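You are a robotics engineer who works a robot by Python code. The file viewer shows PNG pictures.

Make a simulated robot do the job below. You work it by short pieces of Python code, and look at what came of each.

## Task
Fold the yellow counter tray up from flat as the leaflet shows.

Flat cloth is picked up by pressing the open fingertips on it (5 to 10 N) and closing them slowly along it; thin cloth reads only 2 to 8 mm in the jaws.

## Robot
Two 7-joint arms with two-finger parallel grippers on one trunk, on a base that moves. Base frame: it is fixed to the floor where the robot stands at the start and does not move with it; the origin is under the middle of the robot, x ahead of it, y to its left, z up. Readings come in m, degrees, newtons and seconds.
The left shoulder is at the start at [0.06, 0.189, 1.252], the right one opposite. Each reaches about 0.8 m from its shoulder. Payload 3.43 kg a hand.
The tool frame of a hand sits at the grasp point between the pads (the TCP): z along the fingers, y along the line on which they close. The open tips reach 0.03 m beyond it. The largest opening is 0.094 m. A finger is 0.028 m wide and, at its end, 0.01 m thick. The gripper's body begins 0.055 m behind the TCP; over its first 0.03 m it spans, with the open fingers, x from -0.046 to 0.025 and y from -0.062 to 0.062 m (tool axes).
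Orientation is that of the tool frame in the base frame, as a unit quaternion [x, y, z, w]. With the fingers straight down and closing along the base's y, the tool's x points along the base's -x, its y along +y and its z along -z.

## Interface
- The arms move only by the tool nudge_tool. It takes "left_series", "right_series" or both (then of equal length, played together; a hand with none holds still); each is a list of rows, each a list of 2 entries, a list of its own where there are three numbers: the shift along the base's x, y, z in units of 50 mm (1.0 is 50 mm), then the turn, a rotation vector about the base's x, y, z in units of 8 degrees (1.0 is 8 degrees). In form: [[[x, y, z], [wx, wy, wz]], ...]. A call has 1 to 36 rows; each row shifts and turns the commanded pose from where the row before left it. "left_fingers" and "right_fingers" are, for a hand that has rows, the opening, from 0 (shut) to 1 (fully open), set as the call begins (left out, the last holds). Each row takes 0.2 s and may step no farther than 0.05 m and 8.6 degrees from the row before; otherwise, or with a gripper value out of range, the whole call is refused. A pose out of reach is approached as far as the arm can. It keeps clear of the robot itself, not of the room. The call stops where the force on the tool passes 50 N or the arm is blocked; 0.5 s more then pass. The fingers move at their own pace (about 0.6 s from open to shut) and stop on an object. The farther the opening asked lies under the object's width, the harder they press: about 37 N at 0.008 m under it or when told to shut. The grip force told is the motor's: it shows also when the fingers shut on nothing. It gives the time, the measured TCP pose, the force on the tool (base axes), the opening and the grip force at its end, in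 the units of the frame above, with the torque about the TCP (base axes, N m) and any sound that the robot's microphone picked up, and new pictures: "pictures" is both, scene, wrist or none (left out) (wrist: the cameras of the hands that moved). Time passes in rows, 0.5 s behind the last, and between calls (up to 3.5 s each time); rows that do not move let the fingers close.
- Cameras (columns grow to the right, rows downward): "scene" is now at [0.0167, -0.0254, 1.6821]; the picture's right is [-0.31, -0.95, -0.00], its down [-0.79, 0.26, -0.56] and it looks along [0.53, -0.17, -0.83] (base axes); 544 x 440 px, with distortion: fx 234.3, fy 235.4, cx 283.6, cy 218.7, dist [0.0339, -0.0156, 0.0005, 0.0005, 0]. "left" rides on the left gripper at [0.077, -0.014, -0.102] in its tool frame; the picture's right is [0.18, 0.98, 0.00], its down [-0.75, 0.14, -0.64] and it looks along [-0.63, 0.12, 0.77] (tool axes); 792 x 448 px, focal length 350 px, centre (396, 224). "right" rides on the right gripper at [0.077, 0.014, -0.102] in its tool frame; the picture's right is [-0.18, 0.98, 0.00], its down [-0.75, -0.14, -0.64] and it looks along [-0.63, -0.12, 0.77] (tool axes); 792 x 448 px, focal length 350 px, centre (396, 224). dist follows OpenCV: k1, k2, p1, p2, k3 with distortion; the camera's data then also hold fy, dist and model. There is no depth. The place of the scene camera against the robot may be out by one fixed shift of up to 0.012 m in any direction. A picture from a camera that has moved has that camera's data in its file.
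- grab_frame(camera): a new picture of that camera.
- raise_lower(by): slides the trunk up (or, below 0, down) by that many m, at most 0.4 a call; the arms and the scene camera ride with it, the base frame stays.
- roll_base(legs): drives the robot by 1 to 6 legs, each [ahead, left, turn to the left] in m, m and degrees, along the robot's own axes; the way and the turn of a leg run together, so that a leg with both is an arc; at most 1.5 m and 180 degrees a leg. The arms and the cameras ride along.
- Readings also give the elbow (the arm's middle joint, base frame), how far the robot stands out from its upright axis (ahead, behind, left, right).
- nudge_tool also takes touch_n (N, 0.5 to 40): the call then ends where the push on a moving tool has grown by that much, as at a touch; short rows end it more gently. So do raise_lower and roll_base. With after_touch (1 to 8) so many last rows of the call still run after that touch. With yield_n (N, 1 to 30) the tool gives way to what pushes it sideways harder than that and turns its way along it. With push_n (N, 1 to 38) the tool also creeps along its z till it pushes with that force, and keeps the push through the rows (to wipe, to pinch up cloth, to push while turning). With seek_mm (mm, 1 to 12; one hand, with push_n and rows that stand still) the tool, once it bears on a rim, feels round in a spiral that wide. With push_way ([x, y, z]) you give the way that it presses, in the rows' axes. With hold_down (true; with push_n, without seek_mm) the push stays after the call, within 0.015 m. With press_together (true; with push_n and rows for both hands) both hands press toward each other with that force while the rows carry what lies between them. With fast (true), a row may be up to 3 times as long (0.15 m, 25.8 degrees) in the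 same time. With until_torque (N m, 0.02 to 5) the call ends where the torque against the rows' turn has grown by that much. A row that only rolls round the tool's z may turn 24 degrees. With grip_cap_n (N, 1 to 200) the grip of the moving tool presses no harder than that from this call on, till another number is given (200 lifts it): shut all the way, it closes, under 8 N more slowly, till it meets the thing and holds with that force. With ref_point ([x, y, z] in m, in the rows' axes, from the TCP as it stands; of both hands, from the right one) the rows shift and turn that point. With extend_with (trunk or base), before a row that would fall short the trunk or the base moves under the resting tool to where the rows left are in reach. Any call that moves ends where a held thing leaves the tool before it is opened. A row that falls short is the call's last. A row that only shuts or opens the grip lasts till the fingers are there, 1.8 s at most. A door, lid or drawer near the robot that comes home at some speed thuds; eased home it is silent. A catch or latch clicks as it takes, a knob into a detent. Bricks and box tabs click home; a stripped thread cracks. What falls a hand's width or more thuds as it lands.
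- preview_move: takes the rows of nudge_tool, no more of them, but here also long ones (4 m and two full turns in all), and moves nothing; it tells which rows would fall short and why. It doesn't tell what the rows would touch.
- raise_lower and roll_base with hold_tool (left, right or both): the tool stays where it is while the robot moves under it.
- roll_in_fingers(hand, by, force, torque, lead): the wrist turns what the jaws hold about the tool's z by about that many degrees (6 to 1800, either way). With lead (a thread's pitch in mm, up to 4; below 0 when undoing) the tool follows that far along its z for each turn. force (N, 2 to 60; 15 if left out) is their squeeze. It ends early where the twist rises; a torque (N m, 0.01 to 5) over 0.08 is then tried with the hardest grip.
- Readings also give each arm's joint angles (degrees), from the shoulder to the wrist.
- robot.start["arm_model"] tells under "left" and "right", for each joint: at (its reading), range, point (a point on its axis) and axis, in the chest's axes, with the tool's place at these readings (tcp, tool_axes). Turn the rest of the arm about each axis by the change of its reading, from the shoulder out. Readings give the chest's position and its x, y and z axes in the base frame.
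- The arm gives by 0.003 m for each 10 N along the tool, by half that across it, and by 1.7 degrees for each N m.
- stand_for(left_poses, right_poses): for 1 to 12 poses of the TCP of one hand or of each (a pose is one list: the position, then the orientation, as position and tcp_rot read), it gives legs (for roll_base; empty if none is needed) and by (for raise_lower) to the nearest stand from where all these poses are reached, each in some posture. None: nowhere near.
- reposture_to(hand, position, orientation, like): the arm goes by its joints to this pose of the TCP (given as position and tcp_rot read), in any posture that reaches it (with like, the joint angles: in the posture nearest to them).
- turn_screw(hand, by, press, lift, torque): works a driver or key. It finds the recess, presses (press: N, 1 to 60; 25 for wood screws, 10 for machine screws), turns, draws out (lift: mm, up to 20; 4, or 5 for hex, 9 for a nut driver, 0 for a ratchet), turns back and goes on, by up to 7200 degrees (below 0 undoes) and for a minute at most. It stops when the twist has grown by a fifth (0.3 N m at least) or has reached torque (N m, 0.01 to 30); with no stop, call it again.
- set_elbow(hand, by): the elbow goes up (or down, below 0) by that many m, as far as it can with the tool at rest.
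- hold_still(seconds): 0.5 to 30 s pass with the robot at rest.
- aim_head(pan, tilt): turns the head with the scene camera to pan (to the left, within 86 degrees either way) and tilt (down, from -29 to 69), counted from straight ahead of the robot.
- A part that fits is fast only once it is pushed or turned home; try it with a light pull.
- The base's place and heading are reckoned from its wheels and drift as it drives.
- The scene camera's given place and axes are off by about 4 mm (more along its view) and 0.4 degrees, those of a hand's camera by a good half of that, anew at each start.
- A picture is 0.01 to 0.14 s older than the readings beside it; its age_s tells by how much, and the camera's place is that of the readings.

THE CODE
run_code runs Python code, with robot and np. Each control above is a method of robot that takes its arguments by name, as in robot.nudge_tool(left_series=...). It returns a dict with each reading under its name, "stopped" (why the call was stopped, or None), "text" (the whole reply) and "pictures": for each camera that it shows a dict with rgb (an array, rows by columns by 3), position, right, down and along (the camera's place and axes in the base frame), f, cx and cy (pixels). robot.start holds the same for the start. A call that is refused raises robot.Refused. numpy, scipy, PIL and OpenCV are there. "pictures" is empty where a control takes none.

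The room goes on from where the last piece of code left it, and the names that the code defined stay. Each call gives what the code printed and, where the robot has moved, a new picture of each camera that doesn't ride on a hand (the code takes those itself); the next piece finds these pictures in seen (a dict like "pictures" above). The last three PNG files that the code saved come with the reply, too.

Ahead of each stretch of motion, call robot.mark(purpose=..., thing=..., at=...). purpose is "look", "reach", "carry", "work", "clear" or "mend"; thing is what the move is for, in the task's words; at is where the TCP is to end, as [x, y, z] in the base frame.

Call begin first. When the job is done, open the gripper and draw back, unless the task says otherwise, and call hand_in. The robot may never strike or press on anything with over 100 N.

Request:
begin()

```text
The code runs in /workdir/runs/start0.
time: 0.0
left_position: [0.4079, 0.0715, 1.135]
left_tcp_rot: [0.0, 1.0, 0.001, -0.001]
left_force: [-0.3, -0.3, -0.3]
left_torque: [0.0, -0.02, -0.02]
left_gripper_width: 0.094
left_gripper_force: 0.0
left_joint angles: [-18.6, 15.8, 17.3, 104.9, 0.0, 41.9, 18.6]
left_elbow: [0.2135, 0.1386, 1.5164]
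right_position: [0.3035, -0.2808, 1.0958]
right_tcp_rot: [-0.001, 1.0, 0.0, -0.001]
right_force: [-0.4, -0.7, -0.9]
right_torque: [-0.02, -0.02, -0.01]
right_gripper_width: 0.0941
right_gripper_force: 0.0
right_joint angles: [20.8, 5.7, 21.2, 129.4, 0.0, 23.7, -20.8]
right_elbow: [0.1721, -0.2312, 1.5363]
trunk travel left (down, up): [-0.824, 0.166]
robot x, y, heading: [-0.0029, -0.0008, 0.2]
stands out: [0.459, 0.23, 0.271, 0.343]
chest position: [0.0013, -0.0005, 1.2519]
chest axes: [[1.0, 0.0, -0.0011], [0.0, 1.0, 0.0006], [0.0011, -0.0006, 1.0]]
head pan, tilt: [-18.2, 55.8]
at 0 s; pictures: scene
```

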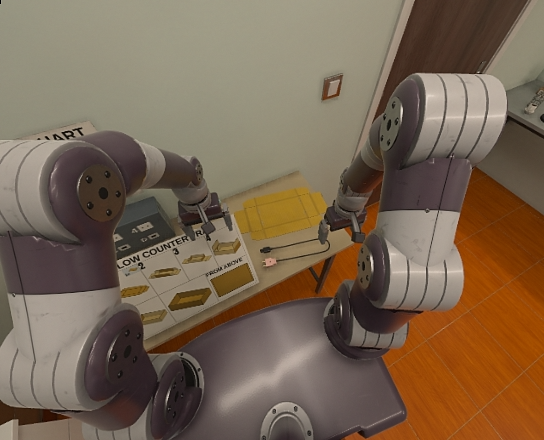

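```python
from PIL import Image
import cv2, json
print(robot.start.keys())
print(robot.start['text'])
print(robot.start['arm_model'])
def save(p,name,scale=1,crop=None):
    im=Image.fromarray(p['rgb'])
    if crop: im=im.crop(crop)
    if scale!=1: im=im.resize((int(im.width*scale),int(im.height*scale)),Image.LANCZOS)
    im.save(name)
P={}
for c in ['scene','left','right']:
    r=robot.grab_frame(camera=c)
    P[c]=r['pictures'][c]
    print({k:v for k,v in P[c].items() if k!='rgb'})
save(P['scene'],'s.png',3)
save(P['left'],'l.png',2)
save(P['right'],'r.png',2)
```

```text
dict_keys(['stopped', 'text', 'time', 'left_position', 'left_tcp_rot', 'left_force', 'left_torque', 'left_gripper_width', 'left_gripper_force', 'left_joint angles', 'left_elbow', 'right_position', 'right_tcp_rot', 'right_force', 'right_torque', 'right_gripper_width', 'right_gripper_force', 'right_joint angles', 'right_elbow', 'trunk travel left (down, up)', 'robot x, y, heading', 'stands out', 'chest position', 'chest axes', 'head pan, tilt', 'pictures', 'arm_model'])
time: 0.0
left_position: [0.4079, 0.0715, 1.135]
left_tcp_rot: [0.0, 1.0, 0.001, -0.001]
left_force: [-0.3, -0.3, -0.3]
left_torque: [0.0, -0.02, -0.02]
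left_gripper_width: 0.094
left_gripper_force: 0.0
left_joint angles: [-18.6, 15.8, 17.3, 104.9, 0.0, 41.9, 18.6]
left_elbow: [0.2135, 0.1386, 1.5164]
right_position: [0.3035, -0.2808, 1.0958]
right_tcp_rot: [-0.001, 1.0, 0.0, -0.001]
right_force: [-0.4, -0.7, -0.9]
right_torque: [-0.02, -0.02, -0.01]
right_gripper_width: 0.0941
right_gripper_force: 0.0
right_joint angles: [20.8, 5.7, 21.2, 129.4, 0.0, 23.7, -20.8]
right_elbow: [0.1721, -0.2312, 1.5363]
trunk travel left (down, up): [-0.824, 0.166]
robot x, y, heading: [-0.0029, -0.0008, 0.2]
stands out: [0.459, 0.23, 0.271, 0.343]
chest position: [0.0013, -0.0005, 1.2519]
chest axes: [[1.0, 0.0, -0.0011], [0.0, 1.0, 0.0006], [0.0011, -0.0006, 1.0]]
head pan, tilt: [-18.2, 55.8]
{'left': {'at': [-18.61, 15.83, 17.31, 104.94, -0.01, 41.92, 18.61], 'range': [[-129.0, 129.0], [-18.0, 155.0], [-26.0, 95.0], [2.0, 147.0], [-164.0, 164.0], [-115.0, 55.0], [-172.0, 172.0]], 'point': [[0.0587, 0.1895, -0.0996], [0.0586, 0.1896, 0.0004], [0.0994, 0.1758, 0.1532], [0.2091, 0.1389, 0.2673], [0.2884, 0.1122, 0.2262], [0.405, 0.0729, 0.0895], [0.4051, 0.0729, 0.0195]], 'axis': [[-0.0011, 0.0006, 1.0], [0.3191, 0.9477, -0.0002], [0.3191, 0.9477, -0.0002], [0.3191, 0.9477, -0.0002], [-0.6341, 0.2136, 0.7432], [0.3191, 0.9477, -0.0001], [-0.0012, 0.0005, 1.0]], 'slides': [False, False, False, False, False, False, False], 'tcp': [0.4052, 0.0728, -0.1155], 'tool_axes': [[-1.0, 0.0, -0.0012], [0.0, 1.0, -0.0005], [0.0012, -0.0005, -1.0]]}, 'right': {'at': [20.78, 5.72, 21.21, 129.35, -0.01, 23.73, -20.78], 'range': [[-129.0, 129.0], [-18.0, 155.0], [-26.0, 95.0], [2.0, 147.0], [-164.0, 164.0], [-115.0, 55.0], [-172.0, 172.0]], 'point': [[0.0587, -0.1882, -0.0994], [0.0586, -0.1881, 0.0006], [0.0732, -0.1936, 0.1586], [0.1692, -0.23, 0.2845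], [0.2315, -0.2537, 0.2194], [0.3009, -0.28, 0.0511], [0.3009, -0.2801, -0.0189]], 'axis': [[0.0011, -0.0006, -1.0], [0.3548, 0.9349, -0.0001], [0.3548, 0.9349, -0.0001], [0.3548, 0.9349, -0.0001], [0.3772, -0.1433, -0.915], [0.3547, 0.935, -0.0002], [0.001, -0.0006, -1.0]], 'slides': [False, False, False, False, False, False, False], 'tcp': [0.3011, -0.2802, -0.1539], 'tool_axes': [[-1.0, -0.0001, -0.001], [-0.0001, 1.0, -0.0006], [0.001, -0.0006, -1.0]]}}
{'position': array([ 0.0167, -0.0254,  1.6821]), 'right': array([-3.115e-01, -9.502e-01, -2.000e-04]), 'down': array([-0.7864,  0.2579, -0.5613]), 'along': array([ 0.5334, -0.1747, -0.8276]), 'f': 234.3, 'cx': 283.6, 'cy': 218.7, 'fy': 235.4, 'dist': array([ 0.0339, -0.0156,  0.0005,  0.0005,  0.    ]), 'model': 'radial', 'age_s': 0.052}
{'position': array([0.3303, 0.0578, 1.2375]), 'right': array([-0.1843,  0.9829,  0.0012]), 'down': array([0.7537, 0.1405, 0.6421]), 'along': array([ 0.6309,  0.1193, -0.7666]), 'f': 349.6, 'cx': 396.0, 'cy': 224.0, 'age_s': 0.037}
{'position': array([ 0.2269, -0.2675,  1.198 ]), 'right': array([ 1.840e-01,  9.829e-01, -2.000e-04]), 'down': array([ 0.7548, -0.1412,  0.6406]), 'along': array([ 0.6296, -0.118 , -0.7679]), 'f': 349.6, 'cx': 396.0, 'cy': 224.0, 'age_s': 0.038}
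at 0 s; pictures: s.png, l.png, r.png
```

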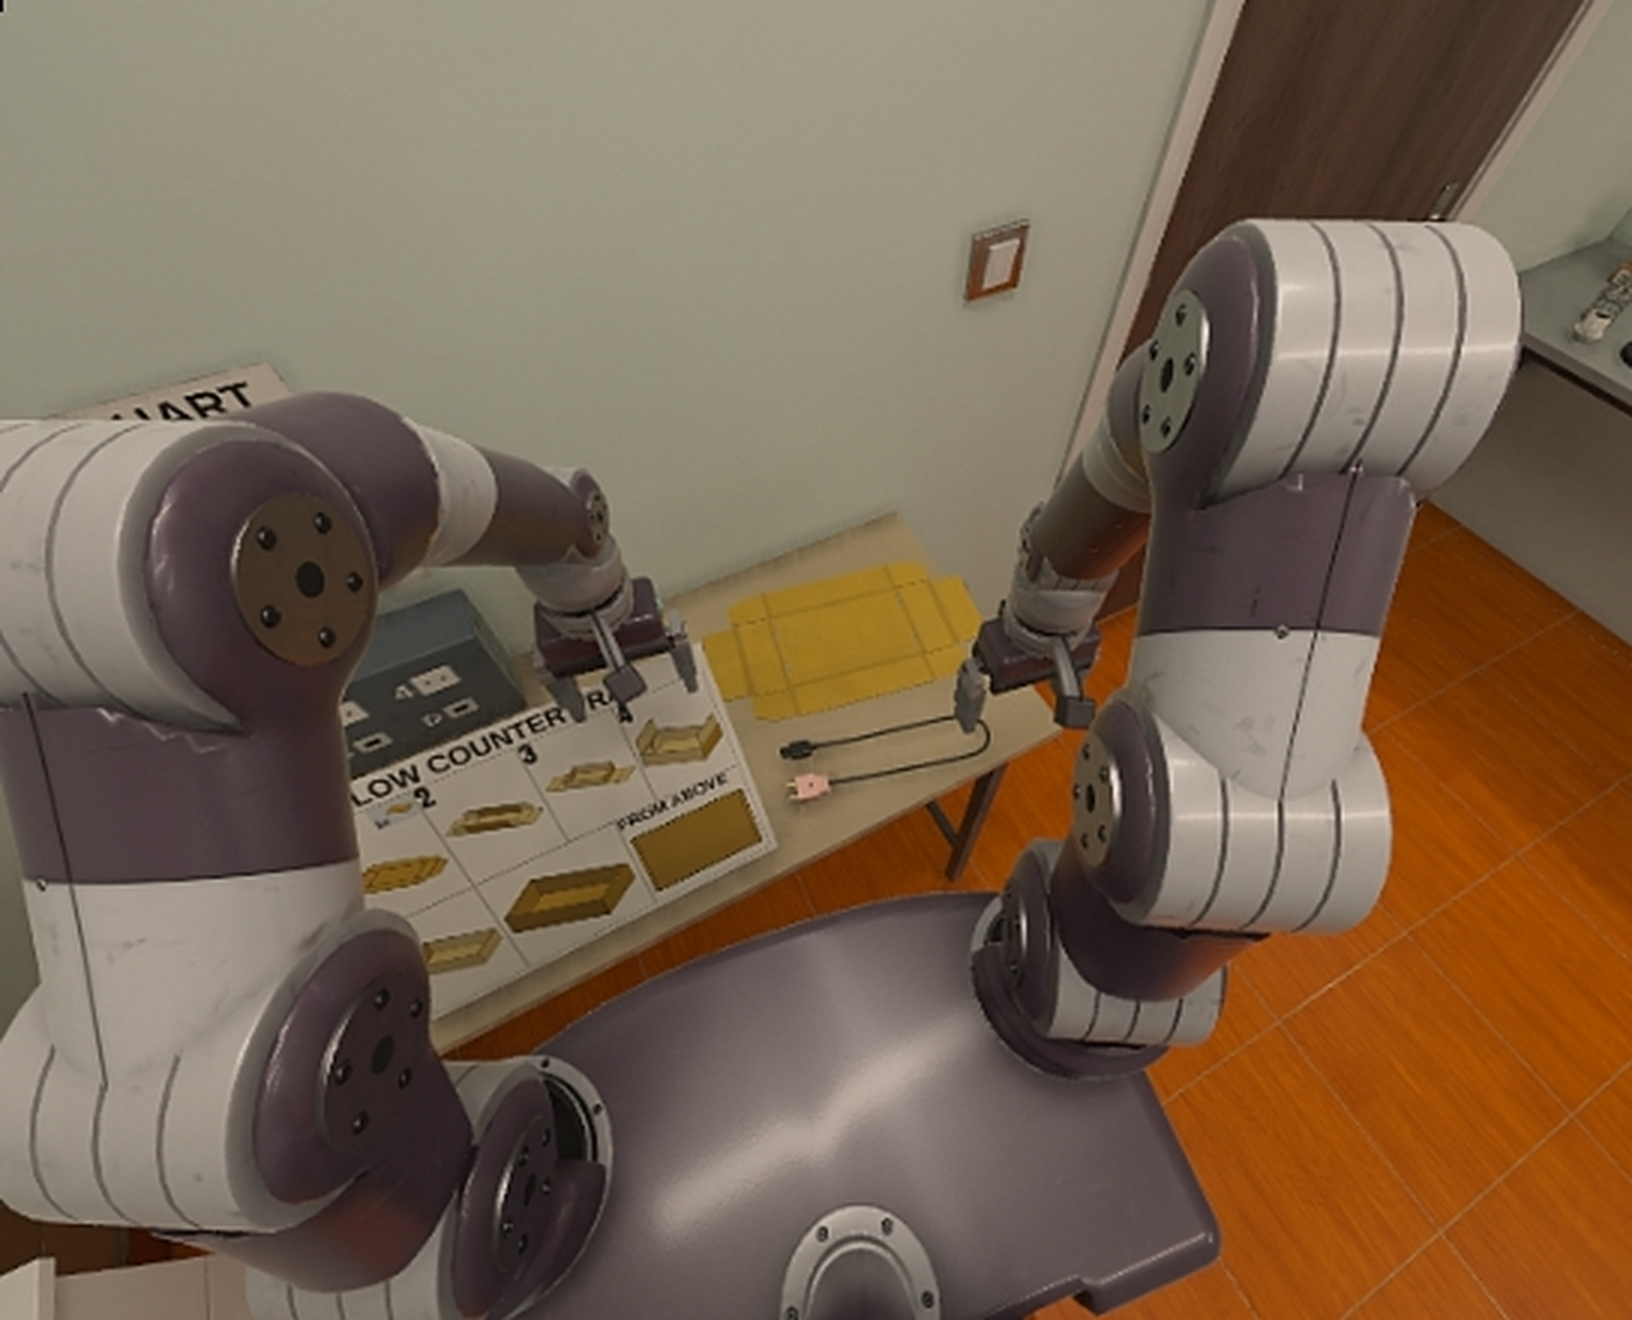

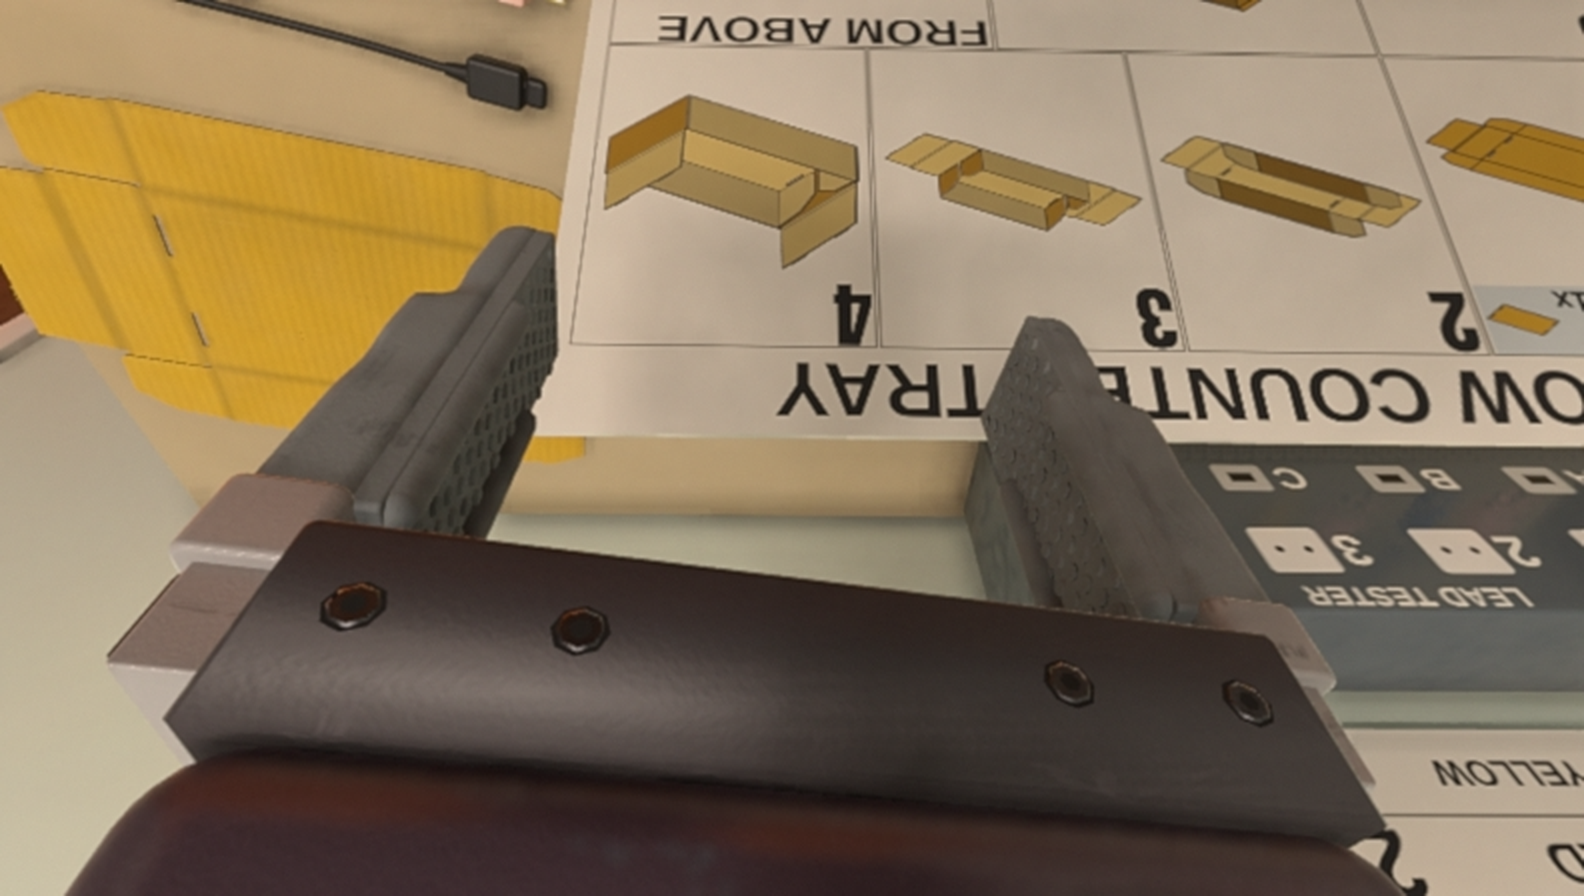

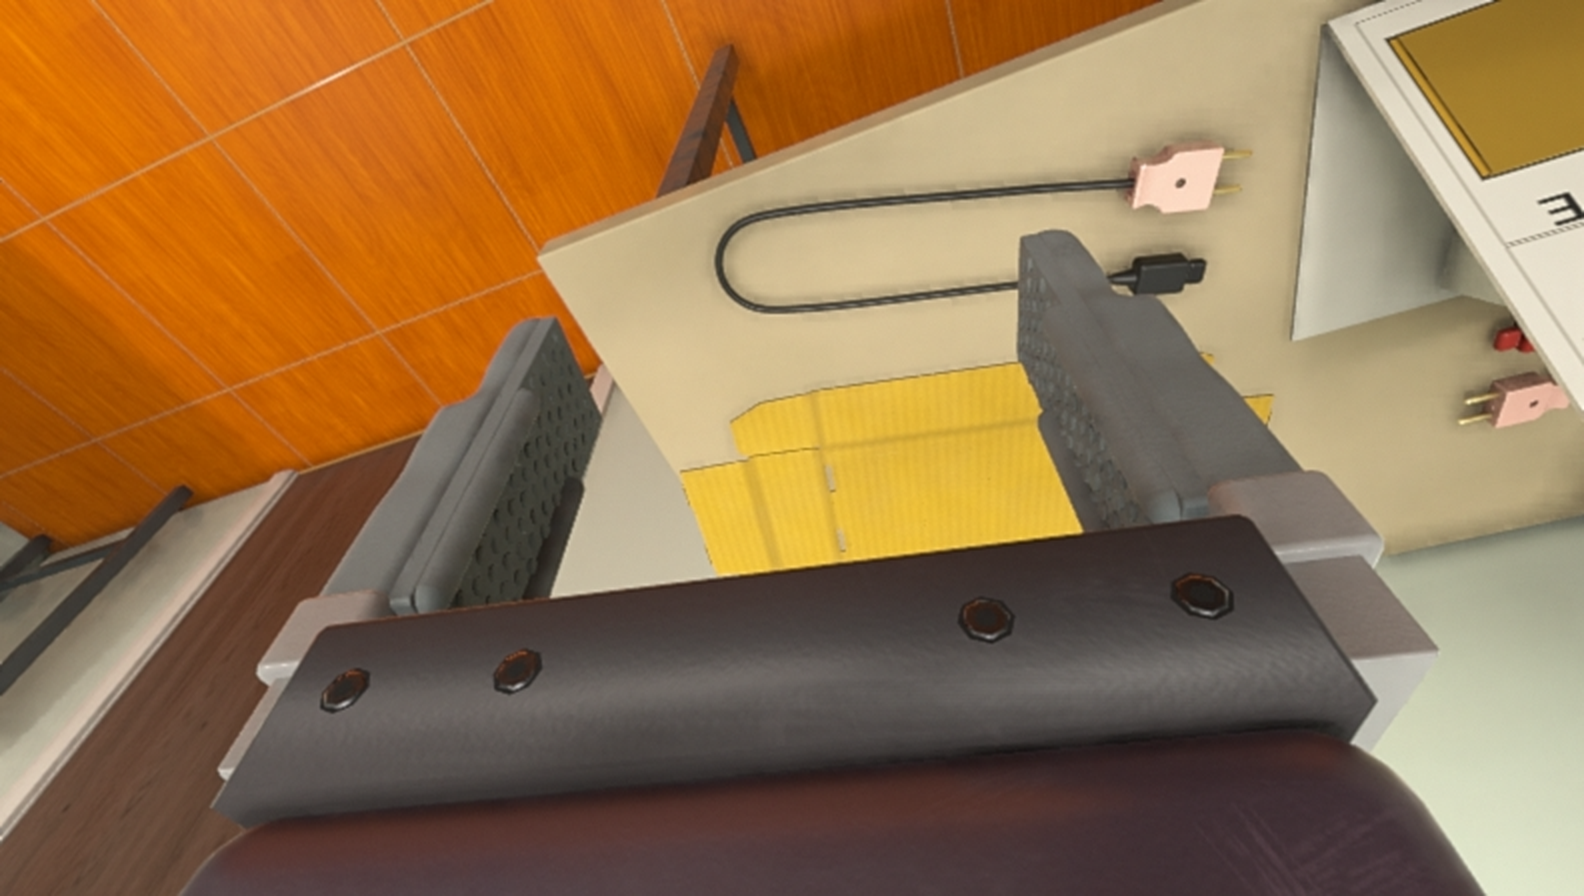

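```python
im=Image.fromarray(P['left']['rgb']).rotate(180).crop((0,224,520,448)); im.resize((im.width*3,im.height*3),Image.LANCZOS).save('a.png')
save(P['scene'],'b.png',8,(100,200,280,350))
save(P['scene'],'c.png',10,(220,160,370,280))
```

```text
at 0 s; pictures: a.png, b.png, c.png
```

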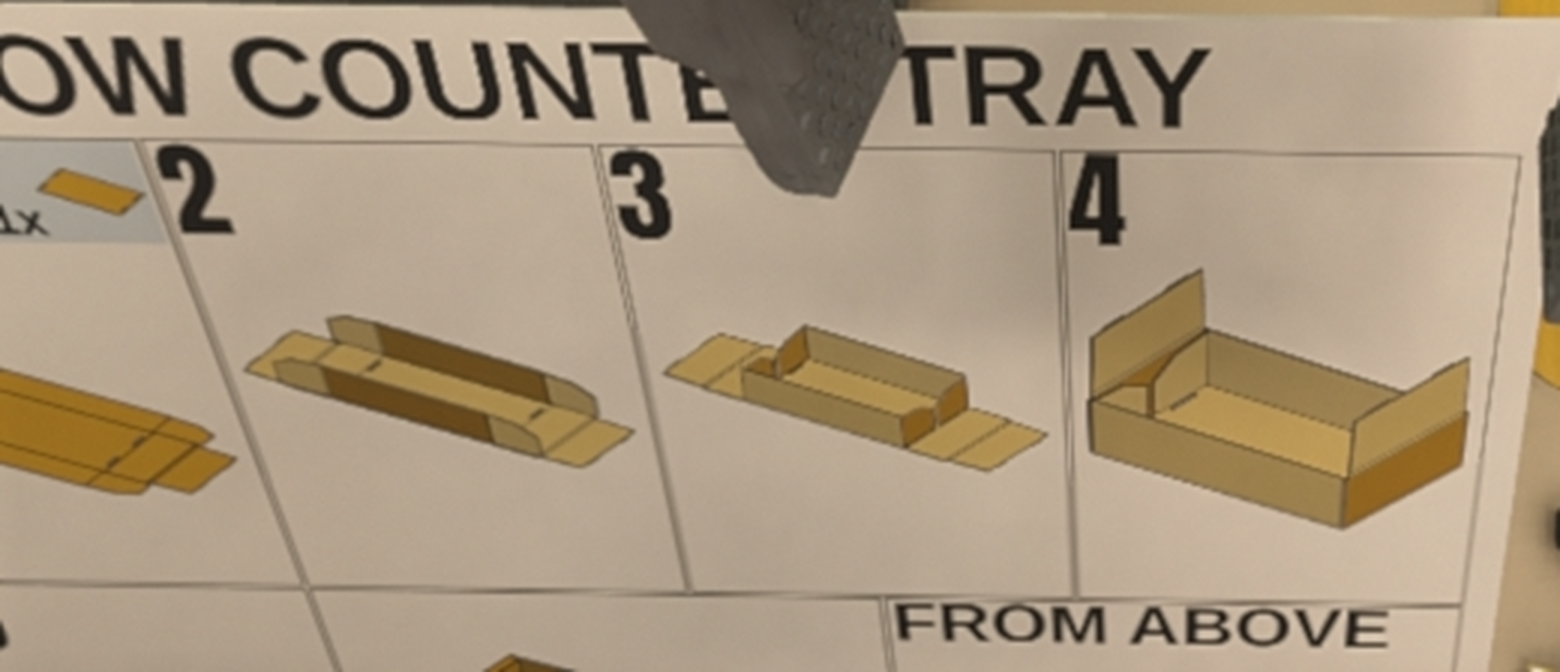

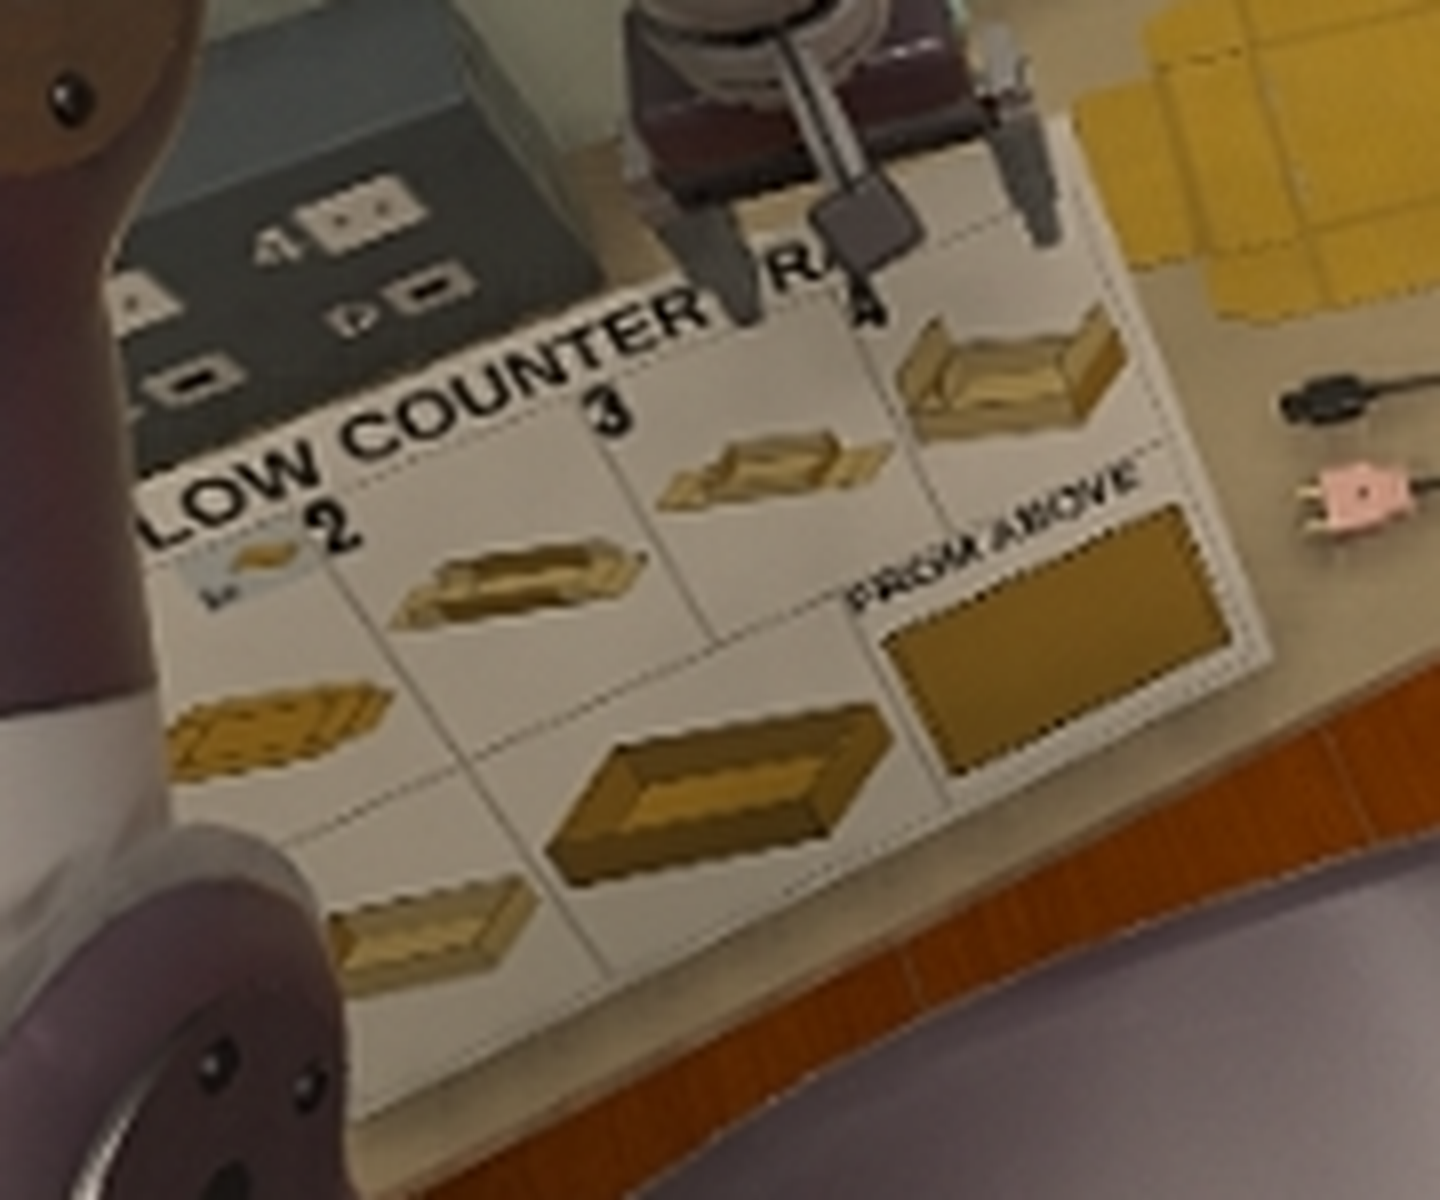

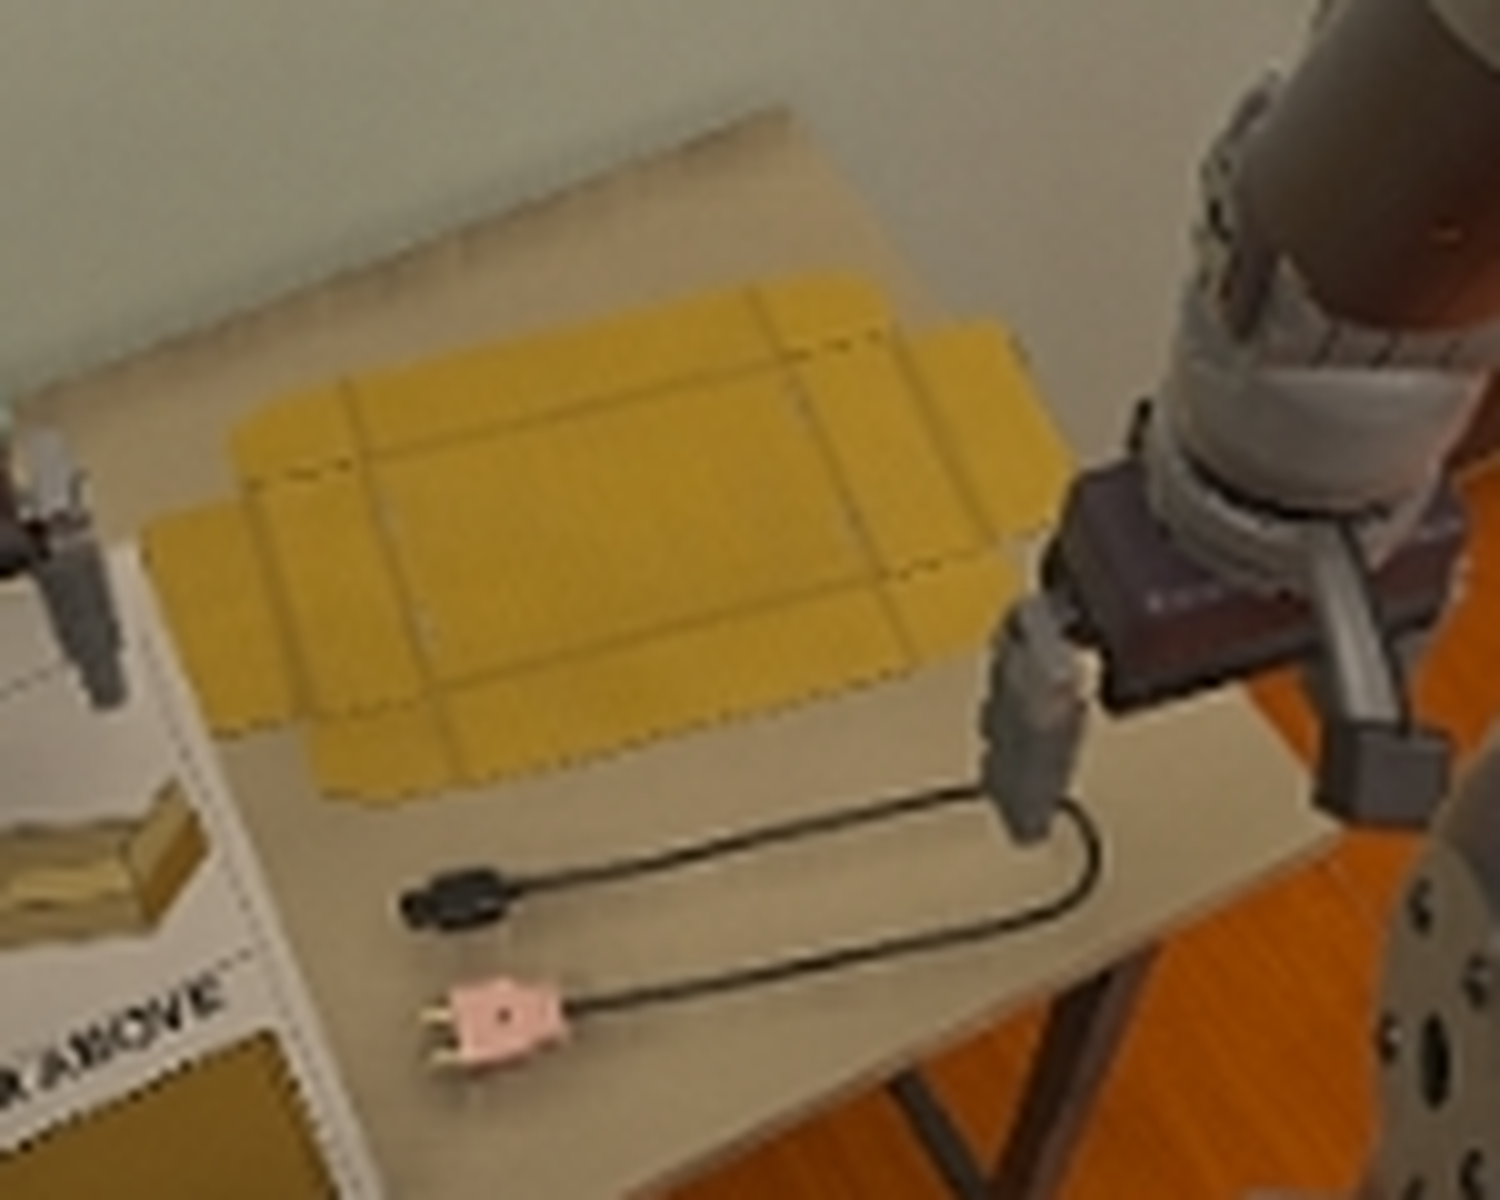

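```python
from scipy.spatial.transform import Rotation as R
from scipy.optimize import least_squares
np.set_printoptions(precision=4,suppress=True,linewidth=150)
def ray(p,u,v):
    fy=p.get('fy',p['f'])
    x=(u-p['cx'])/p['f']; y=(v-p['cy'])/fy
    if 'dist' in p:
        K=np.array([[p['f'],0,p['cx']],[0,fy,p['cy']],[0,0,1]])
        x,y=cv2.undistortPoints(np.array([[[u,v]]],float),K,np.array(p['dist']))[0,0]
    d=x*np.array(p['right'])+y*np.array(p['down'])+np.array(p['along'])
    return np.array(p['position']),d/np.linalg.norm(d)
def proj(p,X):
    X=np.atleast_2d(X)-np.array(p['position'])
    z=X@p['along']; x=X@p['right']/z; y=X@p['down']/z
    if 'dist' in p:
        k1,k2,p1,p2,k3=p['dist']; r2=x*x+y*y; s=1+k1*r2+k2*r2*r2+k3*r2**3
        x,y=x*s+2*p1*x*y+p2*(r2+2*x*x), y*s+p1*(r2+2*y*y)+2*p2*x*y
    o=np.stack([x*p['f']+p['cx'],y*p.get('fy',p['f'])+p['cy']],1)
    o[z<=0.005]=-1e4
    return o
def tri(obs):
    A=np.zeros((3,3));b=np.zeros(3)
    for p,u,v in obs:
        o,d=ray(p,u,v); M=np.eye(3)-np.outer(d,d); A+=M;b+=M@o
    X=np.linalg.solve(A,b)
    f=lambda X: np.concatenate([proj(p,X)[0]-[u,v] for p,u,v in obs])
    s=least_squares(f,X)
    return s.x,s.fun
def onz(p,u,v,z):
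    o,d=ray(p,u,v); return o+d*(z-o[2])/d[2]
S,L,Rr=P['scene'],P['left'],P['right']
print(tri([(S,308.0,217.8),(Rr,411,224),(L,70,93)]))
print(tri([(S,311.5,227),(Rr,406,195.5),(L,54,49)]))
print('pink',tri([(S,270.3,261.7),(Rr,590.5,91.5)]))
print('table corner',tri([(S,354.5,242.5),(Rr,269,129)]))
print('usb',tri([(S,260.2,251),(Rr,602,135),(L,273,47)]))
print('leaflet low right',tri([(S,259,282.5),(Rr,664,11)]))
print('from above rect',tri([(S,254,280),(Rr,695,20)]),tri([(S,247.3,262.8),(Rr,742,90)]))
print('4',tri([(S,208.8,238),(L,427,157)]),'2',tri([(S,141.8,266),(L,728,160)]))
def ortho(p,z,x0,x1,y0,y1,res=0.0005):
    xs=np.arange(x1,x0,-res); ys=np.arange(y1,y0,-res)
    XX,YY=np.meshgrid(xs,ys,indexing='ij')
    uv=proj(p,np.stack([XX.ravel(),YY.ravel(),np.full(XX.size,z)],1))-0.5
    return cv2.remap(p['rgb'],uv[:,0].reshape(XX.shape).astype('f4'),uv[:,1].reshape(XX.shape).astype('f4'),cv2.INTER_CUBIC)
```

```text
(array([ 0.5536, -0.3071,  0.8046]), array([-2.1857,  0.3839, -0.502 ,  0.1217, -0.1216, -0.0948]))
(array([ 0.5031, -0.3059,  0.8034]), array([-1.8256,  0.4349, -0.4372,  0.2423, -0.046 , -0.1546]))
pink (array([ 0.3884, -0.0928,  0.832 ]), array([0.0612, 0.2058, 0.0094, 0.0552]))
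table corner (array([ 0.3629, -0.4342,  0.8394]), array([-1.6537, -0.1721, -0.4277, -0.0781]))
usb (array([ 0.4544, -0.0599,  0.8088]), array([-1.8063,  1.2763, -0.0477, -0.5071, -0.715 ,  0.5917]))
leaflet low right (array([ 0.3291, -0.0302,  0.8171]), array([-0.0104, -0.0216, -0.0019, -0.0055]))
from above rect (array([ 0.3356, -0.015 ,  0.8399]), array([-0.0019, -0.0044, -0.0003, -0.0011])) (array([ 0.3759, -0.0084,  0.9091]), array([0.0672, 0.2746, 0.0076, 0.0638]))
4 (array([0.4221, 0.0924, 1.0636]), array([-4.3128,  0.3217, -0.8058, -0.283 ])) 2 (array([0.3975, 0.2751, 1.0506]), array([-0.254 , -0.4425, -0.0138, -0.1089]))
at 0 s; pictures: none, as the robot has not moved
```

```python
def grid(img,x0,x1,y0,y1,res,step=0.05):
    img=img.copy()
    for x in np.arange(np.ceil(x0/step)*step,x1,step):
        r=int((x1-x)/res); cv2.line(img,(0,r),(12,r),(0,0,255),1); cv2.putText(img,'%.2f'%x,(14,r+4),0,0.45,(0,0,255),1)
        for y in np.arange(np.ceil(y0/step)*step,y1,step):
            c=int((y1-y)/res); cv2.drawMarker(img,(c,r),(0,0,255),cv2.MARKER_CROSS,7,1)
    for y in np.arange(np.ceil(y0/step)*step,y1,step):
        c=int((y1-y)/res); cv2.putText(img,'%.2f'%y,(c-18,14),0,0.45,(0,0,255),1)
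    return img
B=(0.3,0.9,-0.55,0.2)
for n,p in [('a',S),('b',L),('c',Rr)]:
    Image.fromarray(grid(ortho(p,0.804,*B),*B,0.0005)).save(n+'.png')
```

```text
at 0 s; pictures: a.png, b.png, c.png
```

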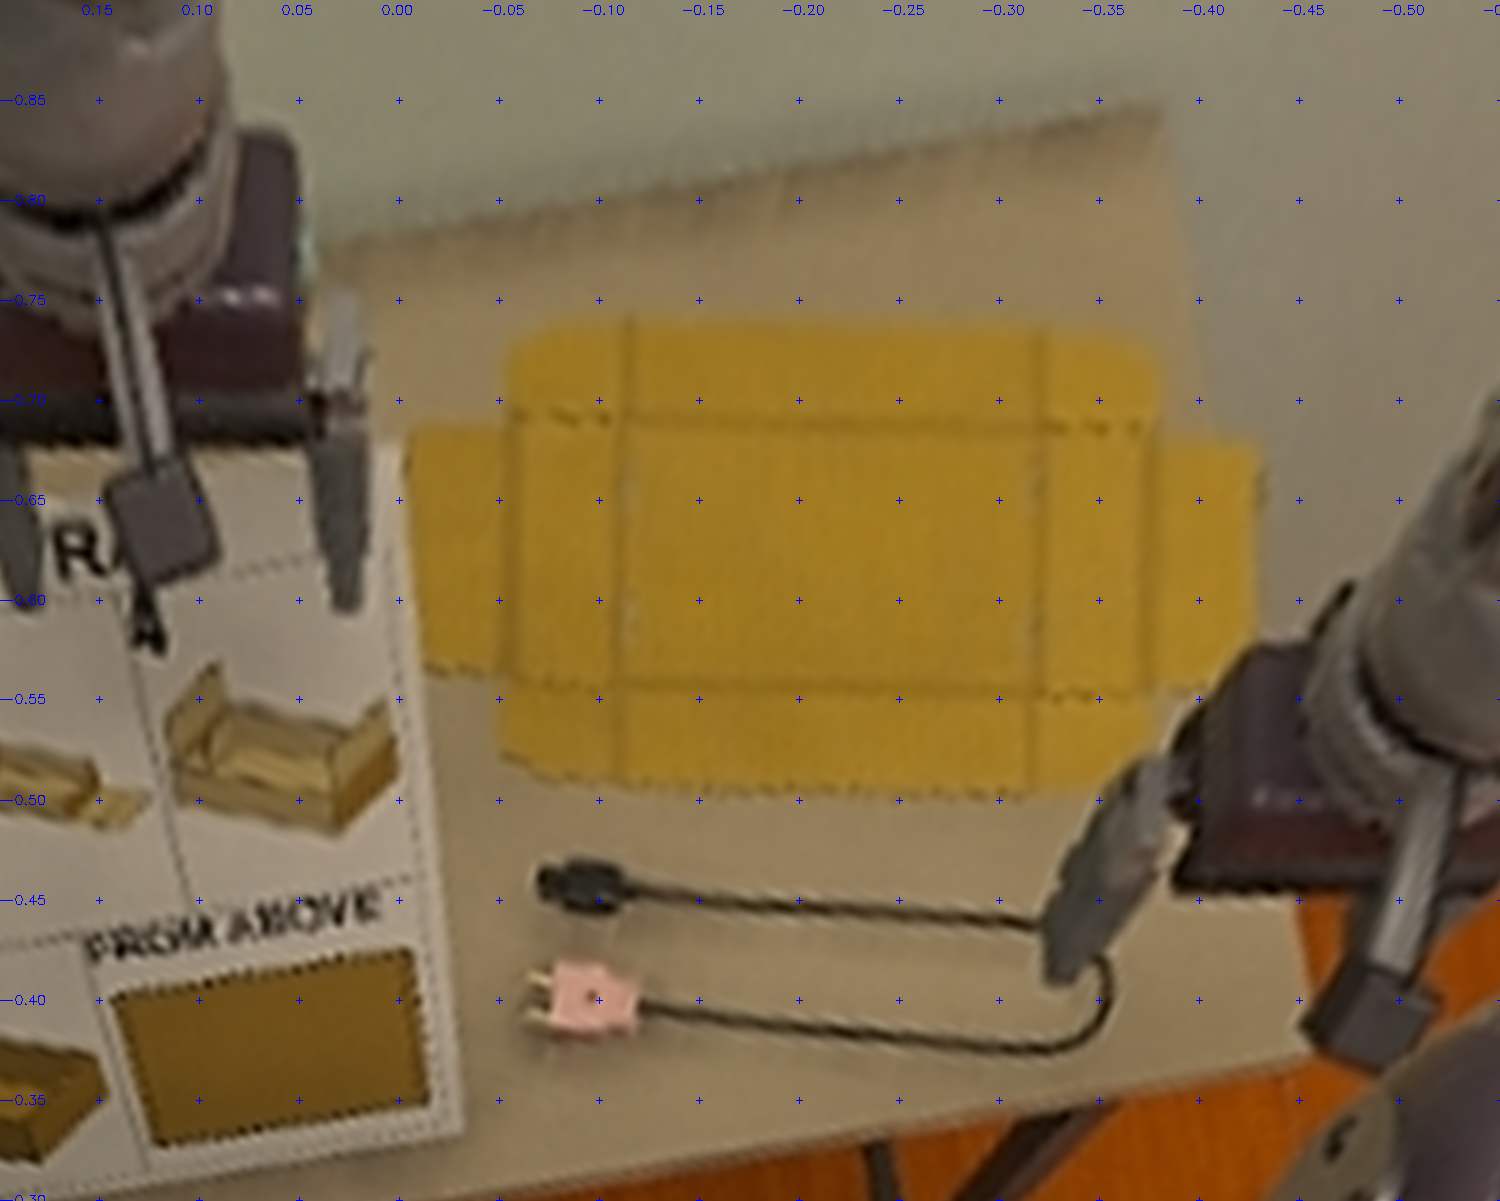

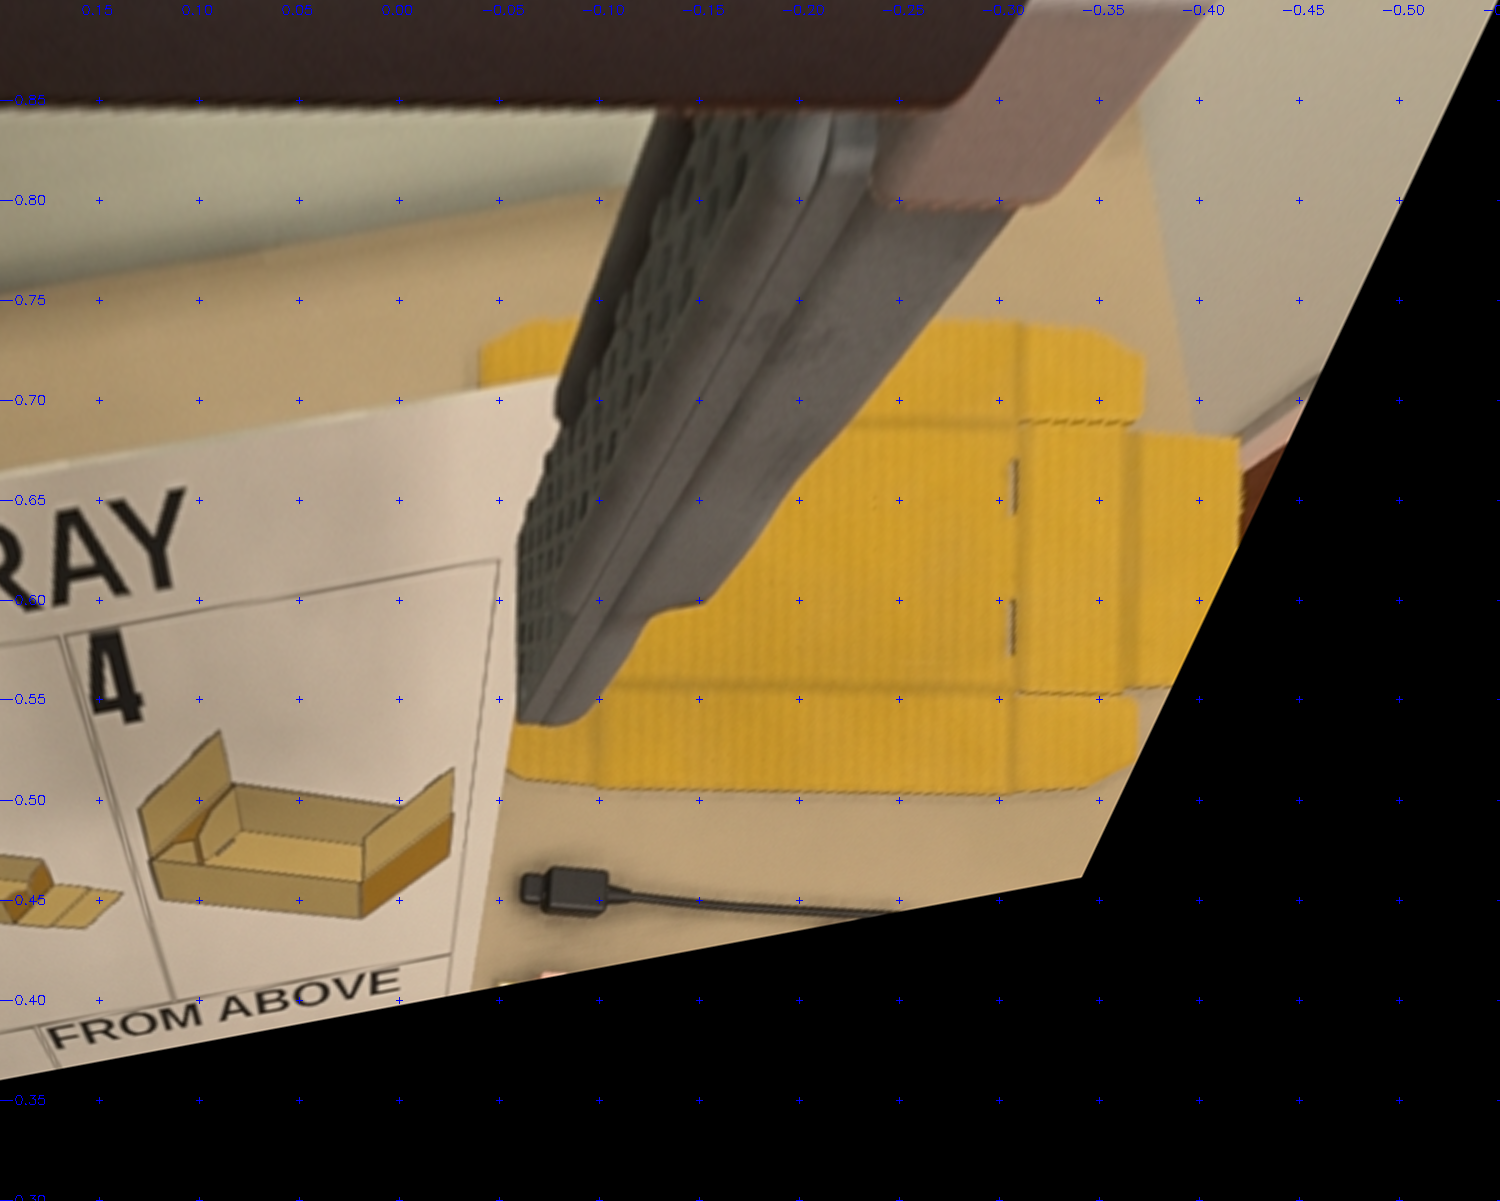

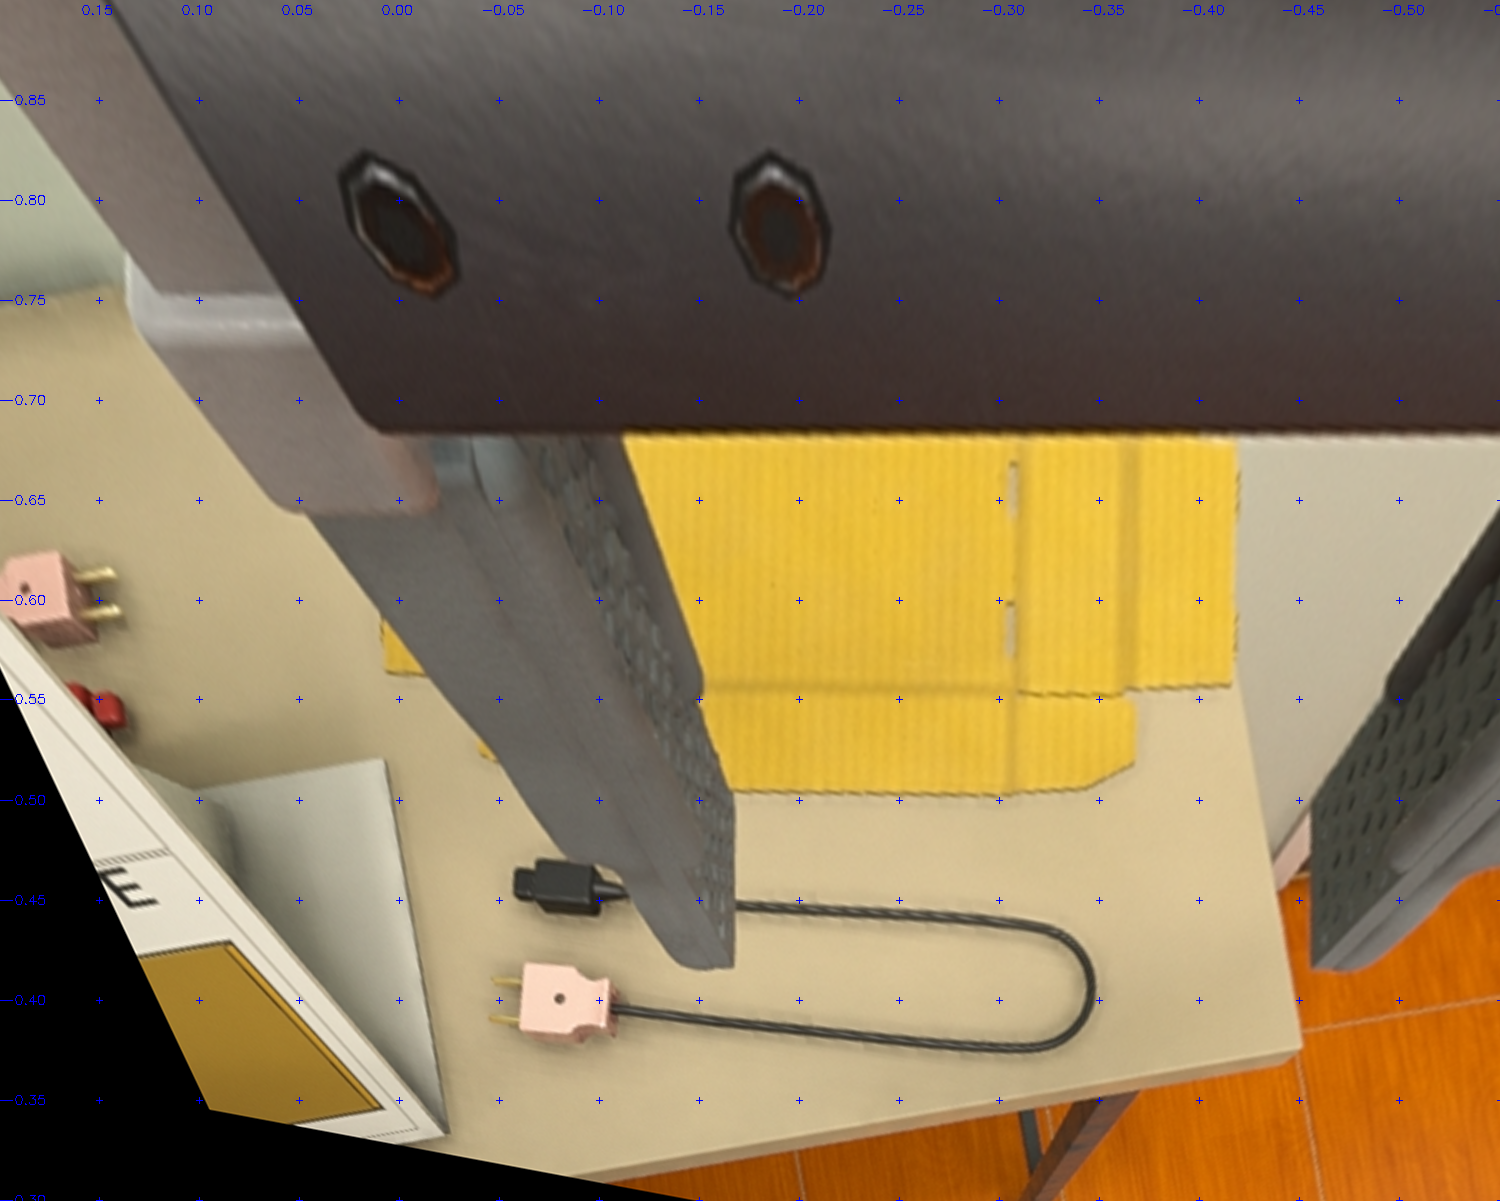

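```python
o,d1=ray(L,280,218.5);_,d2=ray(L,792,223.5);n=np.cross(d1,d2)
for uv in [(233.3,214.5),(117,260.3)]:
    o2,d=ray(S,uv[0]-2.1,uv[1]+0.4); print('leaflet top',o2+d*((o-o2)@n)/(d@n))
print('leg foot',onz(Rr,364,23,0),onz(S,318-2.1,293,0))
print('chest front',[onz(S,u,v,1.15) for u,v in [(320,298),(260,307),(200,335),(406,412),(382,360)]])
print('tester',onz(S,175-2,235,0.802),onz(L,484,256,0.802))
# finger pad outline in tool frame
def toolcam(p,pos,q):
    Rt=R.from_quat(q).as_matrix(); c=dict(p)
    c['position']=Rt.T@(np.array(p['position'])-pos)
    for k in ['right','down','along']: c[k]=Rt.T@np.array(p[k])
    return c
ct=toolcam(Rr,np.array(robot.start['right_position']),robot.start['right_tcp_rot'])
outs=[]
for yy in (-0.047,0.047):
    xs=np.arange(-0.04,0.04,0.0001); zs=np.arange(-0.06,0.045,0.0001)
    ZZ,XX=np.meshgrid(zs,xs,indexing='ij')
    uv=proj(ct,np.stack([XX.ravel(),np.full(XX.size,yy),ZZ.ravel()],1))-0.5
    im=cv2.remap(ct['rgb'],uv[:,0].reshape(XX.shape).astype('f4'),uv[:,1].reshape(XX.shape).astype('f4'),cv2.INTER_CUBIC)
    for x in range(0,800,100):
        for z in range(0,1050,100): cv2.drawMarker(im,(x,z),(255,0,0) if (x==400 or z==600) else (0,0,255),0,9,1)
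    outs.append(im)
Image.fromarray(np.hstack(outs)).save('a.png')
save(Rr,'b.png',7,(330,160,550,300))
save(L,'c.png',7,(0,30,220,220))
```

```text
leaflet top [ 0.4546 -0.0017  1.1   ]
leaflet top [0.4603 0.3676 1.0157]
leg foot [ 0.4154 -0.4012  0.    ] [ 0.4247 -0.4008  0.    ]
chest front [array([ 0.1328, -0.1486,  1.15  ]), array([ 0.1558, -0.0168,  1.15  ]), array([0.1418, 0.1132, 1.15  ]), array([-0.0911, -0.214 ,  1.15  ]), array([-0.0111, -0.216 ,  1.15  ])]
tester [0.6524 0.2681 0.802 ] [0.7325 0.2914 0.802 ]
at 0 s; pictures: a.png, b.png, c.png
```

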